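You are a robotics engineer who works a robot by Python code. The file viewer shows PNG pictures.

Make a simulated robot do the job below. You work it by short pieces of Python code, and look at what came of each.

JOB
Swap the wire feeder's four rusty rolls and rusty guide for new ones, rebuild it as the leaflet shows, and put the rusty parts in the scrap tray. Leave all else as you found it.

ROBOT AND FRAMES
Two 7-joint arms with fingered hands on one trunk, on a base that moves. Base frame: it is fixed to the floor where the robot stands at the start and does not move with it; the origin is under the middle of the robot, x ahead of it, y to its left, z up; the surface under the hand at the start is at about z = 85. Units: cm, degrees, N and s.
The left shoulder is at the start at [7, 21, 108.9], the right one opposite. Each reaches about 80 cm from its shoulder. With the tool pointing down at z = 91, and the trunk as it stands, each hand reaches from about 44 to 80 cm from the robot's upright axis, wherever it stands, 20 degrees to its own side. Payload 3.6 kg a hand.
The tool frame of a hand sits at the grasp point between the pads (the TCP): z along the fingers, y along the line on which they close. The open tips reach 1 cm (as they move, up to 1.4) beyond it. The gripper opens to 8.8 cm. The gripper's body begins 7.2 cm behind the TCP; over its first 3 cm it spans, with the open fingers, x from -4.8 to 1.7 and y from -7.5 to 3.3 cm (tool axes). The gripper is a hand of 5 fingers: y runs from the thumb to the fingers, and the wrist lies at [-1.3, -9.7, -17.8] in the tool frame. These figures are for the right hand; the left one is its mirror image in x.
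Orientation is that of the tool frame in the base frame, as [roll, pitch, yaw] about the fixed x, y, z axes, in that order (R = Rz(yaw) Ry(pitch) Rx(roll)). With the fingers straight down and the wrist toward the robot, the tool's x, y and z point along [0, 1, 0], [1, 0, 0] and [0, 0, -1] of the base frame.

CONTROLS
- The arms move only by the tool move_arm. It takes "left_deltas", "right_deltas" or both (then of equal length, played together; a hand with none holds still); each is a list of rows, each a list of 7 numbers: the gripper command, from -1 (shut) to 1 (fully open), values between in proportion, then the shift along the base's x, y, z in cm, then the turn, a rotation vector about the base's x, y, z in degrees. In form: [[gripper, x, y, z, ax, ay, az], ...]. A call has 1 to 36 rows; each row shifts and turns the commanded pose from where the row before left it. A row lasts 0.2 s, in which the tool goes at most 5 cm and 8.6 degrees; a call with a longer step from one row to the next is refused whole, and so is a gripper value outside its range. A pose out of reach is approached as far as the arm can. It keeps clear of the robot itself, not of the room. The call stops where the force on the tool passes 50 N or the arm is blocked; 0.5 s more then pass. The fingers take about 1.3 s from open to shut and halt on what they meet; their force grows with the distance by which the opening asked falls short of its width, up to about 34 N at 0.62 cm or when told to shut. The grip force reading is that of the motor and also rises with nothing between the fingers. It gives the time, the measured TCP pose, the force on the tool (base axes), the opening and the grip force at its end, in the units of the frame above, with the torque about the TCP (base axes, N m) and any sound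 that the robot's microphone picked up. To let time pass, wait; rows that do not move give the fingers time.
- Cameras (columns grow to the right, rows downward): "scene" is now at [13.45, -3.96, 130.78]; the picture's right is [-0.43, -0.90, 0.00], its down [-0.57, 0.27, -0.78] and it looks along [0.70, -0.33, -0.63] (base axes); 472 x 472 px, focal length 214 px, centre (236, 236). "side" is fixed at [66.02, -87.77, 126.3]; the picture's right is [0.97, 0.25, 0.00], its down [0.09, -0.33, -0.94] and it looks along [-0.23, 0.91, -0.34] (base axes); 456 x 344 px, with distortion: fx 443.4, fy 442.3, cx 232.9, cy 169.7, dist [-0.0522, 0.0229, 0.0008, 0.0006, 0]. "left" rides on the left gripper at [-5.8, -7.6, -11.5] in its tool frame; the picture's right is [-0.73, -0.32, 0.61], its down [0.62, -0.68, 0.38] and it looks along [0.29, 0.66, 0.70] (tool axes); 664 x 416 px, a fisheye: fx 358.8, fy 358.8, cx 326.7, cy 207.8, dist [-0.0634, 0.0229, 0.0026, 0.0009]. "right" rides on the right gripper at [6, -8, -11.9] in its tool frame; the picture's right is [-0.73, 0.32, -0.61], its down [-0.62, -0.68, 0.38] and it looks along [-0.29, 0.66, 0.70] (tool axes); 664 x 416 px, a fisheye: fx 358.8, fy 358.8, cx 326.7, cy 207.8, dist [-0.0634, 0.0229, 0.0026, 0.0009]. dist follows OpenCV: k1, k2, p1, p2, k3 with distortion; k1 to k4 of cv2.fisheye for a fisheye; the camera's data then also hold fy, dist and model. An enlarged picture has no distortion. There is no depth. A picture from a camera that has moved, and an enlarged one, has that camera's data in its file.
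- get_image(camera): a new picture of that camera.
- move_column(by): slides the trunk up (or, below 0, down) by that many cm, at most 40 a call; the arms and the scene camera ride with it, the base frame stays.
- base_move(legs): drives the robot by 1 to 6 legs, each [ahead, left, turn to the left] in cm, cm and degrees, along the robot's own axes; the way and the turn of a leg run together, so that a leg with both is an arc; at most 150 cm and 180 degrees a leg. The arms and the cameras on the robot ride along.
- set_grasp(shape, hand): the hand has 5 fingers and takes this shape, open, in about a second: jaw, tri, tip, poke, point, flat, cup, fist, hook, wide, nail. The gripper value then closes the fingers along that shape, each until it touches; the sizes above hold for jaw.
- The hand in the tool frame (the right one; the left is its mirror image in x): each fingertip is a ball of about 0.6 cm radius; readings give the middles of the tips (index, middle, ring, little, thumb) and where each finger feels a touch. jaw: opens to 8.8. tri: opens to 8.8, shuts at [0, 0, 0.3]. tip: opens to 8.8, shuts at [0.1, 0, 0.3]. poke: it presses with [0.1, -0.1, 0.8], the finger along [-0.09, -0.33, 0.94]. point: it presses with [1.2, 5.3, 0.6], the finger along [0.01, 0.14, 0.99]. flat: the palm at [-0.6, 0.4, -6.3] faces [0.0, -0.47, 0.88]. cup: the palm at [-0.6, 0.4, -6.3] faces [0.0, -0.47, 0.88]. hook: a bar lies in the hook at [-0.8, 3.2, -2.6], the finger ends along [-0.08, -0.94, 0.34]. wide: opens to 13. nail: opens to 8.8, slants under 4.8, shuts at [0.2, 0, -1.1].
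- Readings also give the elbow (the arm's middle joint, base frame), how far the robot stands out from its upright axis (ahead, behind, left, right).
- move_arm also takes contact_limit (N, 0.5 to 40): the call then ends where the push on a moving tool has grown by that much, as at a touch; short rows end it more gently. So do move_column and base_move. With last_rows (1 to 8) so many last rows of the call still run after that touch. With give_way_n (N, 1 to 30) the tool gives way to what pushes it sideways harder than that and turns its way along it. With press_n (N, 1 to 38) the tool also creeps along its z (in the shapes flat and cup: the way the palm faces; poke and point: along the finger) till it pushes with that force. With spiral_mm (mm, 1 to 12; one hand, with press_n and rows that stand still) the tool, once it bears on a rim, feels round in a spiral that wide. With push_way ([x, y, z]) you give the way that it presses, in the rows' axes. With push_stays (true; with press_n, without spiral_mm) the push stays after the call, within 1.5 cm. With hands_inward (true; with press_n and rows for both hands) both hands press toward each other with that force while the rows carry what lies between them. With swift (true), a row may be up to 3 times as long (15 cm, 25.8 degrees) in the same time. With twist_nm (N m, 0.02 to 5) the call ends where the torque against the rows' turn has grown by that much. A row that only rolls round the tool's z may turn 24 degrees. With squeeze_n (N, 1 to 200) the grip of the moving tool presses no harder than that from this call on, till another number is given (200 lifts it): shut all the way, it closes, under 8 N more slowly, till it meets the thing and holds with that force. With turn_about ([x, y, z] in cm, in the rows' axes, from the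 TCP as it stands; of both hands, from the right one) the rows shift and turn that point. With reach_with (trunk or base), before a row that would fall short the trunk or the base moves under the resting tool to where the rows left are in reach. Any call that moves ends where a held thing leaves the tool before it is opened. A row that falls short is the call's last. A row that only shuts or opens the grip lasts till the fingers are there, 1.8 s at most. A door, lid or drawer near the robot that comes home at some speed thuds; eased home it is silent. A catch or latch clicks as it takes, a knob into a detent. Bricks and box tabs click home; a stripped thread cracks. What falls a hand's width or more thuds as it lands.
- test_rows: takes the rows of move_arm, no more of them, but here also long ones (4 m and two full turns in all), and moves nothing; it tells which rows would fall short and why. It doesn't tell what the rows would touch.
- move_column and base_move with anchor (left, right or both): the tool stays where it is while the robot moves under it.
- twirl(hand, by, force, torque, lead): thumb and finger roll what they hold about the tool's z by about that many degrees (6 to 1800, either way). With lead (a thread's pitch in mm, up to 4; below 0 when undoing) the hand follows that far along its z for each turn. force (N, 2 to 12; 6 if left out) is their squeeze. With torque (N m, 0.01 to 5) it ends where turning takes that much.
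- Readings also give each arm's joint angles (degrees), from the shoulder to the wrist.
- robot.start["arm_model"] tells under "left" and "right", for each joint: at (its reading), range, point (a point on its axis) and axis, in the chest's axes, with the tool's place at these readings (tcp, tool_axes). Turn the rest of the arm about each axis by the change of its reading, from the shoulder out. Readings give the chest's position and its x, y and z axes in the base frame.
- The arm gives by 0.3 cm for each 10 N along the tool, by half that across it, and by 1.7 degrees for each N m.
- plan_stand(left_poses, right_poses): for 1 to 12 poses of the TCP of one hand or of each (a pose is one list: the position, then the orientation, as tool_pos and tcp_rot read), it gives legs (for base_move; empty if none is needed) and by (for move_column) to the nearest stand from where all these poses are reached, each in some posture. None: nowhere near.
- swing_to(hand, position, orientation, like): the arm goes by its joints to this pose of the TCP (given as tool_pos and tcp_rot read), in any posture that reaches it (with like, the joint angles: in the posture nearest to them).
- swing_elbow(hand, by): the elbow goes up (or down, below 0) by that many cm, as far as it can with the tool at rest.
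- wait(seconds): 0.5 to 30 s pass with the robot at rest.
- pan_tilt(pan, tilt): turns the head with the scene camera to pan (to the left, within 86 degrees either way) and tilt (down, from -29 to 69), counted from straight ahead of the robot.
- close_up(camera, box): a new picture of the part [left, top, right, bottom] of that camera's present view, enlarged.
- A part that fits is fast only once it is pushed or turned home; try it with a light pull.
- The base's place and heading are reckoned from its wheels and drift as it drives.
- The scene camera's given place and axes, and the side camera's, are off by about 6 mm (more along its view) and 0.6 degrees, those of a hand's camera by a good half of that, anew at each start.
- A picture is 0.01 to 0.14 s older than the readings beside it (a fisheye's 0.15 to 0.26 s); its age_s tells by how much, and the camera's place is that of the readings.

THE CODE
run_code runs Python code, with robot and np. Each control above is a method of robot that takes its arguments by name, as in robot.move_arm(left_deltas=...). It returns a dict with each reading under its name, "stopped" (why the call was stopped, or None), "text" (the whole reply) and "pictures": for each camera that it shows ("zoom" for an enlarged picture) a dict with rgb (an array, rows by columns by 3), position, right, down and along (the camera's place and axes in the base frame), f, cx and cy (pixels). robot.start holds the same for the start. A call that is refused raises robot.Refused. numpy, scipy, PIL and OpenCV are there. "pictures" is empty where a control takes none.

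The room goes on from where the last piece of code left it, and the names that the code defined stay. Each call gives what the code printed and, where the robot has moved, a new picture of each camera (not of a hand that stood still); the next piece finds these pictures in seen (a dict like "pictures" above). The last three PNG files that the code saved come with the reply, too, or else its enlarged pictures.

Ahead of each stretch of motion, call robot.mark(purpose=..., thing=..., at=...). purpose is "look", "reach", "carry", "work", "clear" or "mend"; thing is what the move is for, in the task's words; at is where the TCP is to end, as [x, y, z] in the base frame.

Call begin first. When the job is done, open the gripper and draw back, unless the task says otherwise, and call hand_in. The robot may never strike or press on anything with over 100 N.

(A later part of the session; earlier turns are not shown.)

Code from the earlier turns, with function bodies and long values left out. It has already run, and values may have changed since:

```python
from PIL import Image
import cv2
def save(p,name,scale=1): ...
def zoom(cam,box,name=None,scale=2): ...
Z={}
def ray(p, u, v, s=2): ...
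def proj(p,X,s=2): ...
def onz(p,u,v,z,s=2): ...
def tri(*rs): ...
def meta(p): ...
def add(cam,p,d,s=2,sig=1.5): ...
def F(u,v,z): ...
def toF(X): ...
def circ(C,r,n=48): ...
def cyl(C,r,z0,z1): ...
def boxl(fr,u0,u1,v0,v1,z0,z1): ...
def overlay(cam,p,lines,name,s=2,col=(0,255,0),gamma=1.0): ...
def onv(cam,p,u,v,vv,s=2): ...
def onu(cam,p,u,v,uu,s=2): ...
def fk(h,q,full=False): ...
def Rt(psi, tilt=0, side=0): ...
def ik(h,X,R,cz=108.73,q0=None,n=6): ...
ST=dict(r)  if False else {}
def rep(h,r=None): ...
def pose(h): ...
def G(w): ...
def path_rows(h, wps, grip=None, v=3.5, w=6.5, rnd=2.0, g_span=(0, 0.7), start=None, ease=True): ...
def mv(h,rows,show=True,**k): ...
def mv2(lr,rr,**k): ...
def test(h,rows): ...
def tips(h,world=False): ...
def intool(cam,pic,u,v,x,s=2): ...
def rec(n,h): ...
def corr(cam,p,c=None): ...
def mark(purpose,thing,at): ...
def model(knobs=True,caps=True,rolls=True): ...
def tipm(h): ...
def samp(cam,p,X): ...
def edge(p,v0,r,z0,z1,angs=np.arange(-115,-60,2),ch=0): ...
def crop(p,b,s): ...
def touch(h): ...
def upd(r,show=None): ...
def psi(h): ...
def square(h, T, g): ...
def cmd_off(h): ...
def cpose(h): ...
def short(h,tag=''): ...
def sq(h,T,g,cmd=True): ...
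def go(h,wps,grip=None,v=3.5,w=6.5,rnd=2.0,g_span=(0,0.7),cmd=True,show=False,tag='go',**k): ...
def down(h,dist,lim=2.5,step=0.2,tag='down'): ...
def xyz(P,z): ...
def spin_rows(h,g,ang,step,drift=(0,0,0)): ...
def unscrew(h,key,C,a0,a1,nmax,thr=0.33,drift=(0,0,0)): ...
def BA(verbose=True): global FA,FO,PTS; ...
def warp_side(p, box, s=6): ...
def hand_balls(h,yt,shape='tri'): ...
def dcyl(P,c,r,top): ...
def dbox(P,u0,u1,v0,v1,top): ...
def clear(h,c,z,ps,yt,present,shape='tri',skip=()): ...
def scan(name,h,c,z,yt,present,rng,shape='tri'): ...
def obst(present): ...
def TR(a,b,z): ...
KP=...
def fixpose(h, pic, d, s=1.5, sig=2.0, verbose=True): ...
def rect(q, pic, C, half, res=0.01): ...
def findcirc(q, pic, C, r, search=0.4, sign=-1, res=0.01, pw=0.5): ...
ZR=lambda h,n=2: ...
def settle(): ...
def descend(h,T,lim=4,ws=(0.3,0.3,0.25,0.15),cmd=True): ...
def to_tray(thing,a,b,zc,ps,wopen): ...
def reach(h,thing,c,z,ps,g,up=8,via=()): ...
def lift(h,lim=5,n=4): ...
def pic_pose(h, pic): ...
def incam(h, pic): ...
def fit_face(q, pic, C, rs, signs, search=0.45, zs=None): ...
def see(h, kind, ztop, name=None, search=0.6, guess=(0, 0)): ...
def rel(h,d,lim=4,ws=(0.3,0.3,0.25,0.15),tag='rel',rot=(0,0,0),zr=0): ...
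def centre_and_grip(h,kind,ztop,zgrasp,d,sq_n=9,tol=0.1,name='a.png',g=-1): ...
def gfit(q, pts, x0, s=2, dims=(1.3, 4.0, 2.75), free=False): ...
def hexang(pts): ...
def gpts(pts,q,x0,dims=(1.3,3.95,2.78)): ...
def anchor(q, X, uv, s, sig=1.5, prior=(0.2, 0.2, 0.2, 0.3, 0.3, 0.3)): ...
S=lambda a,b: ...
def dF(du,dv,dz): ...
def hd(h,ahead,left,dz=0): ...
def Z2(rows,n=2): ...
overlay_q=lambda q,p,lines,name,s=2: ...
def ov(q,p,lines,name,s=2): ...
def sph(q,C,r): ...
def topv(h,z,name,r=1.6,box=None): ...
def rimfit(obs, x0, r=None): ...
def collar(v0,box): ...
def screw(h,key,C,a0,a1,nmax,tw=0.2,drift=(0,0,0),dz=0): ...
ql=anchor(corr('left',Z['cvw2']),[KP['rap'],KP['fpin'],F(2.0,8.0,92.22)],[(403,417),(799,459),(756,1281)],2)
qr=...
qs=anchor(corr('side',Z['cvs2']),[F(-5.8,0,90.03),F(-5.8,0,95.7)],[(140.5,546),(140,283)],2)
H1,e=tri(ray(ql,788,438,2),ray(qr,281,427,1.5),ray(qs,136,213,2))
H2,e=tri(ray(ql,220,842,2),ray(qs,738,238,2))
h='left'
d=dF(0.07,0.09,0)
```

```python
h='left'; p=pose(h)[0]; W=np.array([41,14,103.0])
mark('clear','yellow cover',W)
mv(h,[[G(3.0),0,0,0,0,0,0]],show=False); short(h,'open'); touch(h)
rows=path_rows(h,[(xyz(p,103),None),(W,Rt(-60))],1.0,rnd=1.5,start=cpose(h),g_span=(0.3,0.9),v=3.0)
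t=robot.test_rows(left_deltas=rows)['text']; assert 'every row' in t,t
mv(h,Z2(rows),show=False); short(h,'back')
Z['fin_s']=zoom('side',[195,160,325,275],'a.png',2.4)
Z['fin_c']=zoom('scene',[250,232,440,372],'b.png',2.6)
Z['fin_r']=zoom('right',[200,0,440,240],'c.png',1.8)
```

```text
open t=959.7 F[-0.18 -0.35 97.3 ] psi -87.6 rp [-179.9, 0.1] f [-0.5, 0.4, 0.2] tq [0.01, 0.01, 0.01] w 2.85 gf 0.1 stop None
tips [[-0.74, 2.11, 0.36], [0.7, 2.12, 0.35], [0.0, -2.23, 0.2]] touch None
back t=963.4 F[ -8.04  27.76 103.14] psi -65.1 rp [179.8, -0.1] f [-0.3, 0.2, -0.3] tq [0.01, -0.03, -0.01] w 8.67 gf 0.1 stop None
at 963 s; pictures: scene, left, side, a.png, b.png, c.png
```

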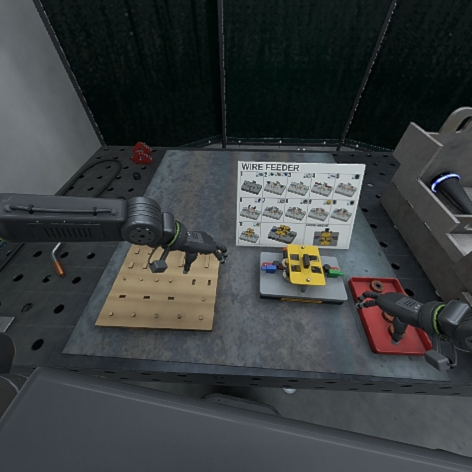

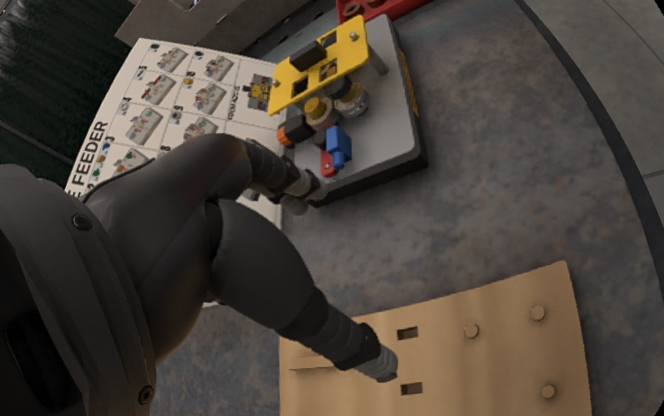

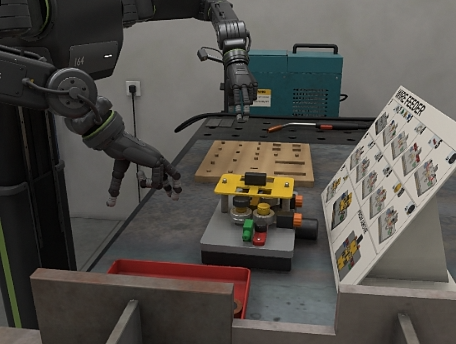

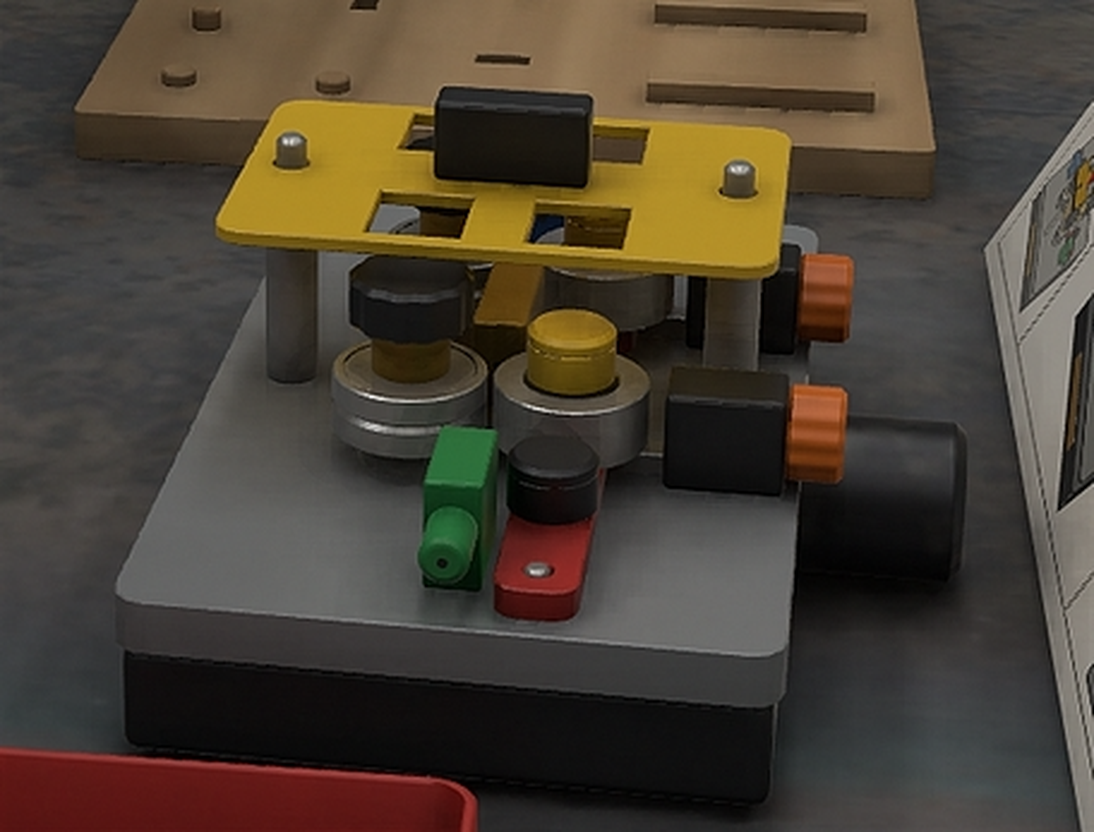

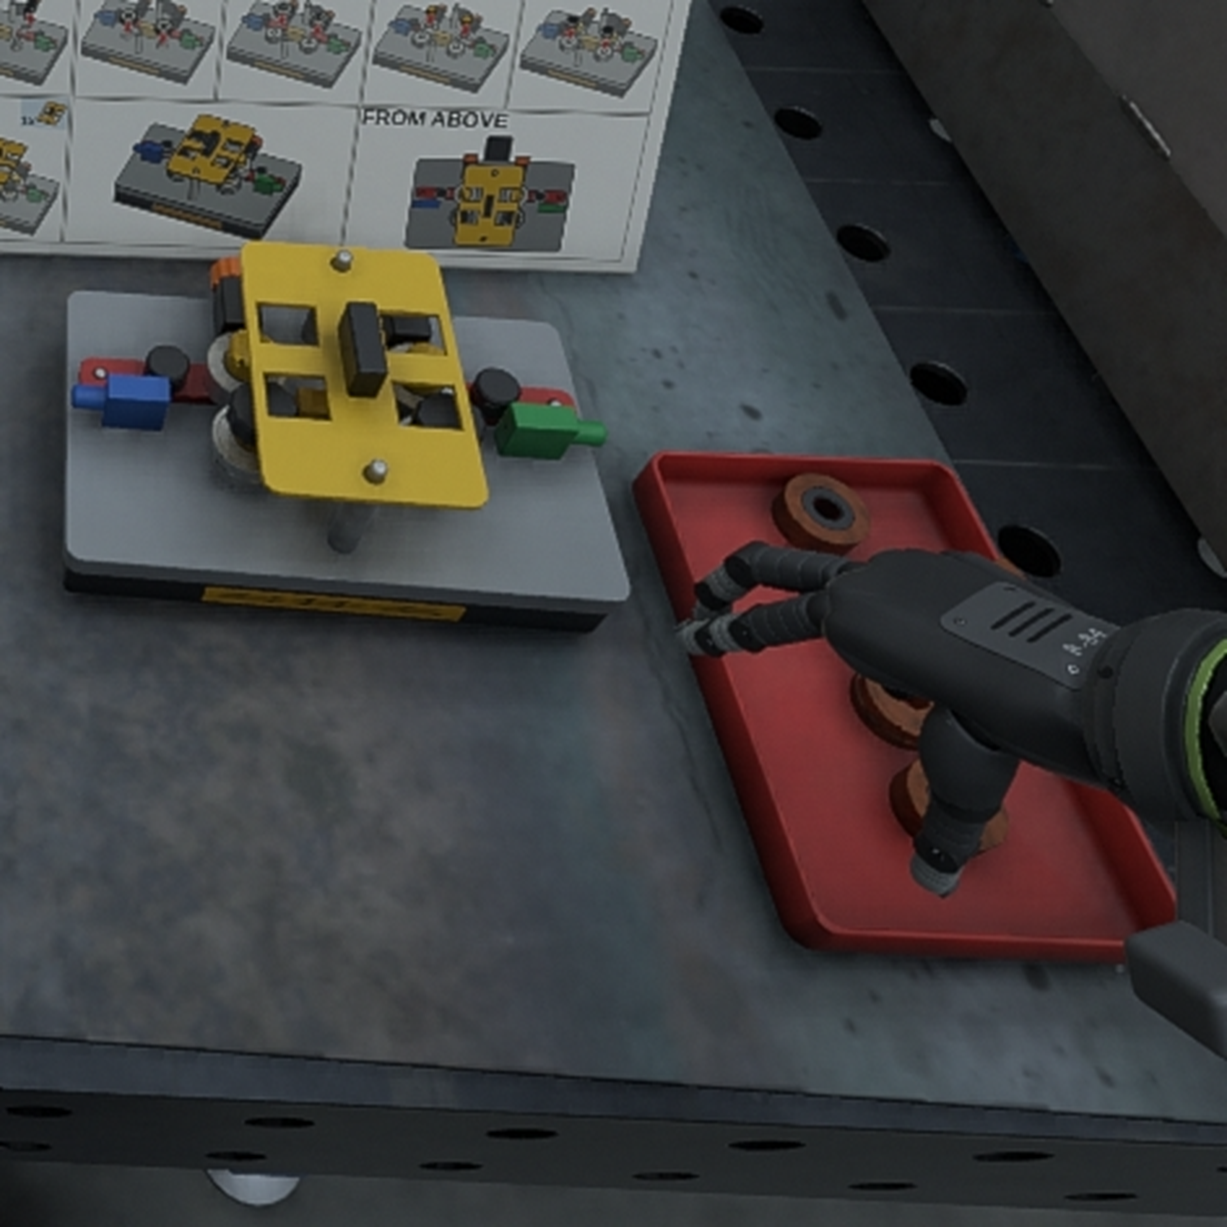

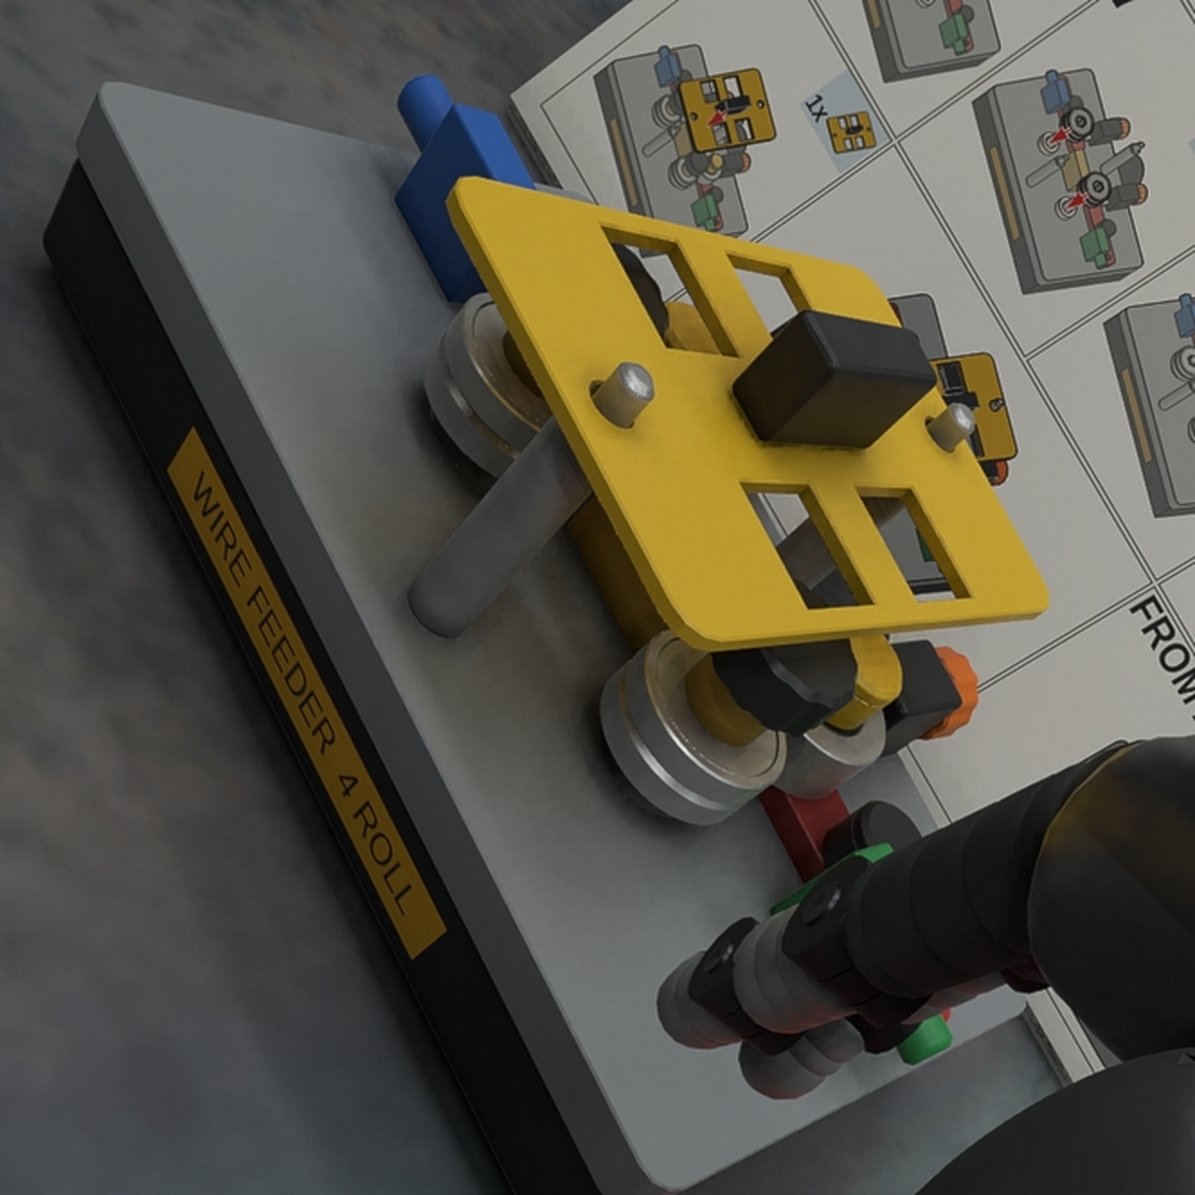

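```python
a=robot.start['pictures']['side']['rgb'].astype(np.uint8); b=robot.get_image(camera='side')['pictures']['side']['rgb'].astype(np.uint8)
df=np.clip(np.abs(cv2.GaussianBlur(a,(0,0),0.7).astype(int)-cv2.GaussianBlur(b,(0,0),0.7).astype(int))*4,0,255).astype(np.uint8)
Image.fromarray(np.hstack([a,b,df])).resize((456*3*3//2,344*3//2),Image.LANCZOS).save('a.png')
p0=Z['d_feed']; p1=Z['fin_s']
# warp the final close-up into the start's close-up (same fixed camera)
H,Wd=p0['rgb'].shape[:2]; uu,vv=np.meshgrid(np.arange(Wd),np.arange(H))
D=np.array(p0['along'])+((uu-p0['cx'])/p0['f'])[...,None]*np.array(p0['right'])+((vv-p0['cy'])/p0['f'])[...,None]*np.array(p0['down'])
uv=proj(p1,(np.array(p1['position'])+D.reshape(-1,3)*80),1).astype(np.float32)
w=cv2.remap(p1['rgb'].astype(np.uint8),uv[:,0].reshape(H,Wd),uv[:,1].reshape(H,Wd),cv2.INTER_CUBIC)
s=p0['rgb'].astype(np.uint8); df=np.clip(np.abs(s.astype(int)-w.astype(int))*3,0,255).astype(np.uint8)
Image.fromarray(np.hstack([s,w,df])).resize((Wd*3*3//2,H*3//2),Image.LANCZOS).save('b.png')
zoom('right',[180,250,490,416],'c.png',1.5)
short('left'); short('right')
```

```text
t=963.4 F[ -8.04  27.76 103.14] psi -65.1 rp [179.8, -0.1] f [-0.3, 0.2, -0.3] tq [0.01, -0.03, -0.01] w 8.67 gf 0.1 stop None
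 t=963.4 F[-16.6  -13.82  97.94] psi 31.2 rp [-179.9, 0.0] f [0.4, -0.7, -0.3] tq [-0.01, 0.01, 0.01] w 8.25 gf 0.0 stop None
at 963 s; pictures: c.png
```

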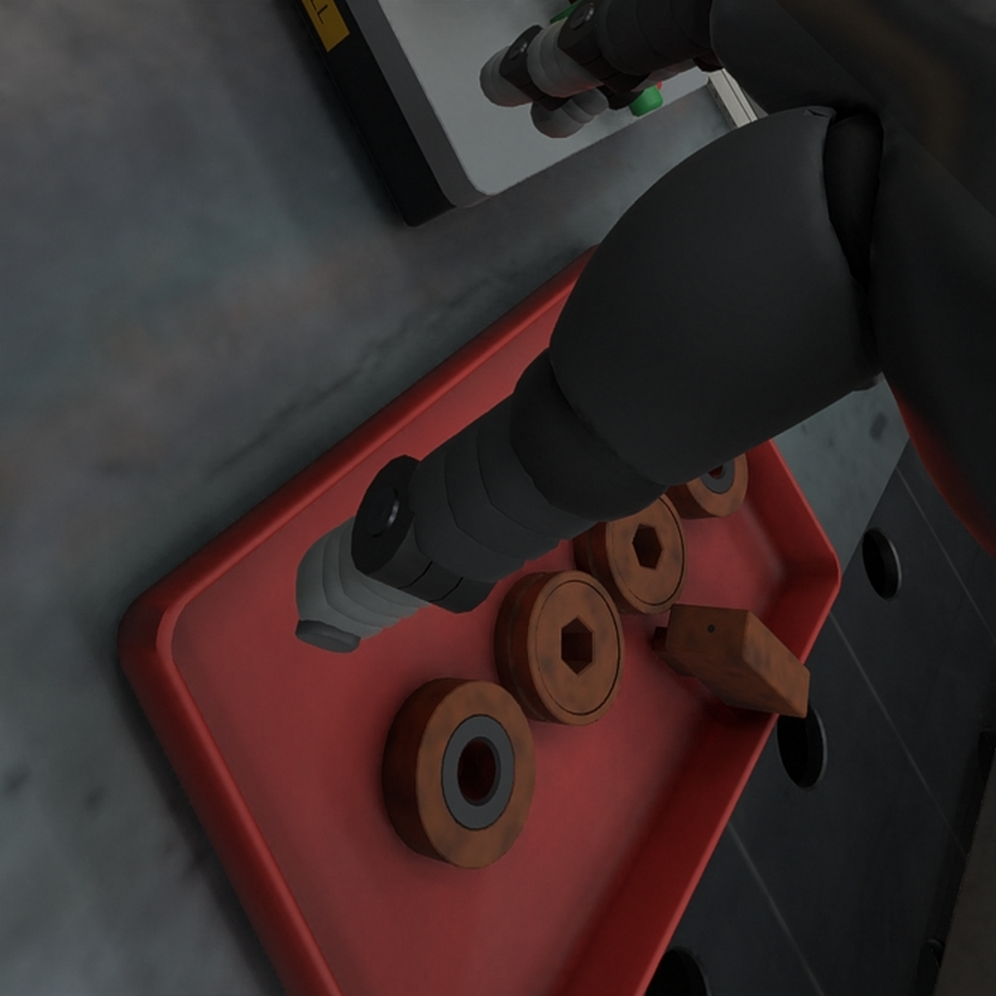

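```python
df0=np.clip(np.abs(cv2.GaussianBlur(a,(0,0),0.7).astype(int)-cv2.GaussianBlur(b,(0,0),0.7).astype(int))*4,0,255).astype(np.uint8)
Image.fromarray(np.hstack([a,b,df0])).save('cmp1.png')
Image.fromarray(np.vstack([np.hstack([s,w]),np.hstack([df,df*0])])).resize((1320,int(1320*H/Wd)),Image.LANCZOS).save('cmp2.png')
```

```text
at 963 s; pictures: cmp1.png, cmp2.png
```

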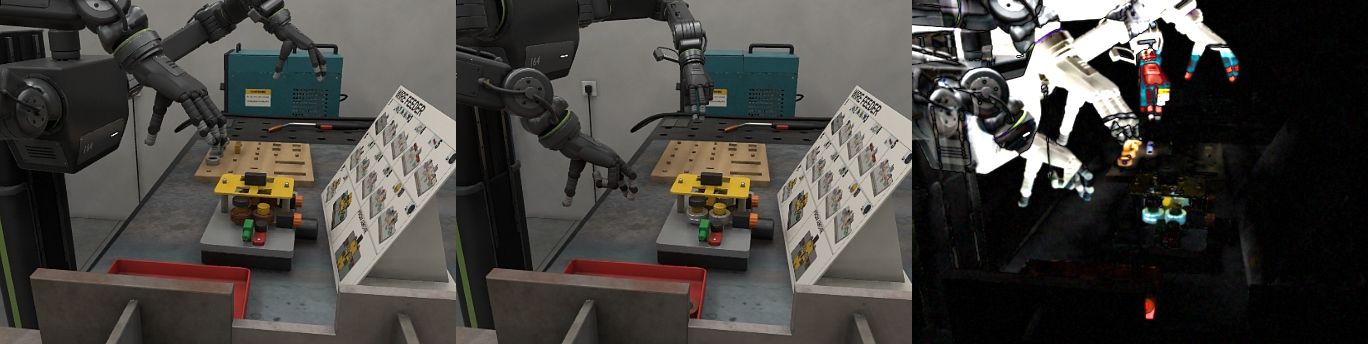

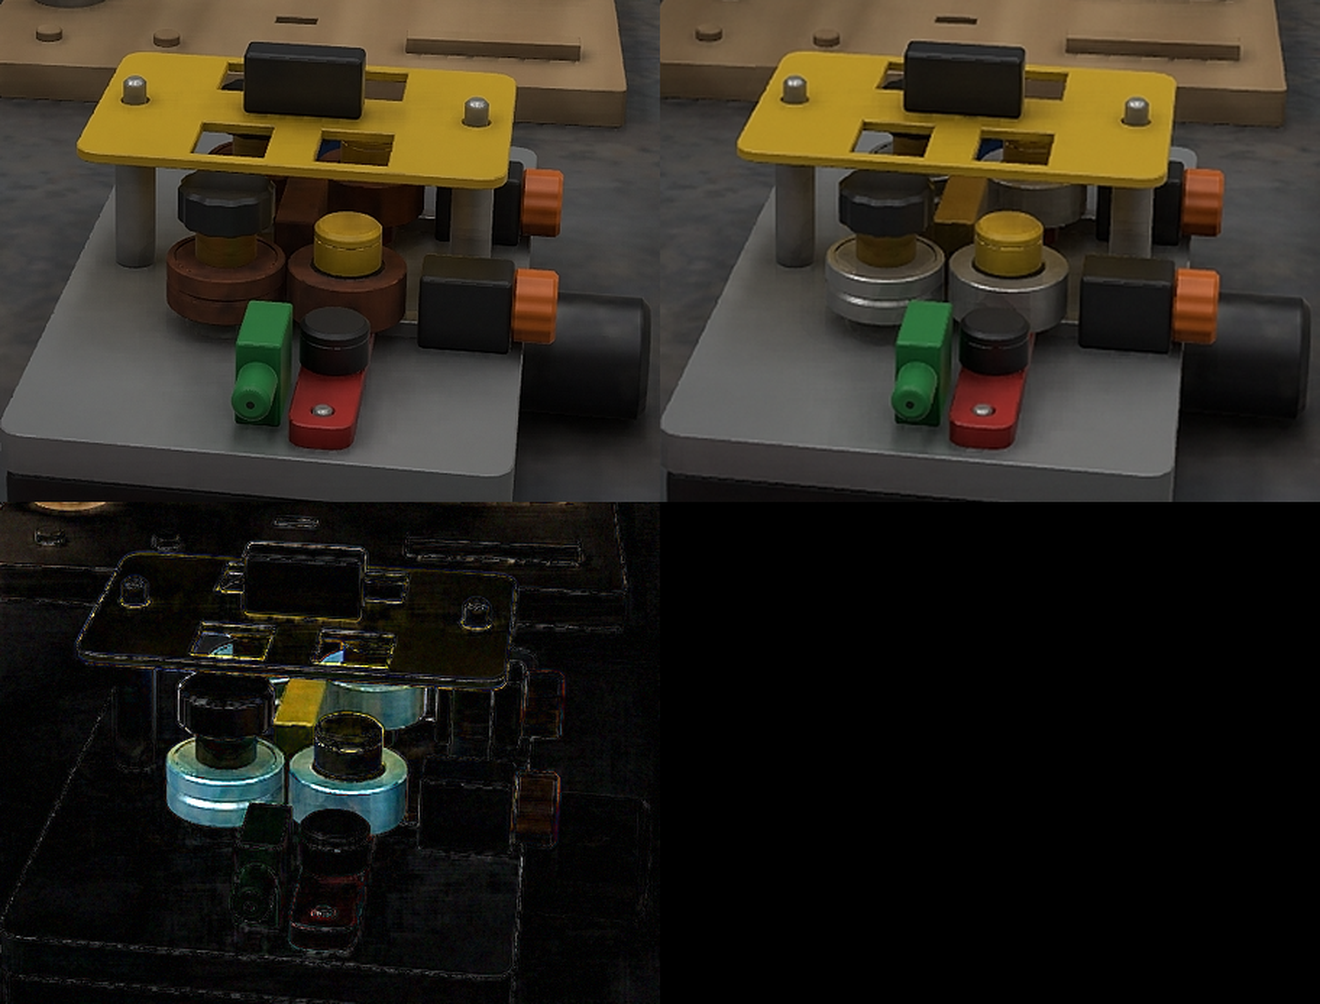

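Request:
hand_in()

```text
Handed in.
```

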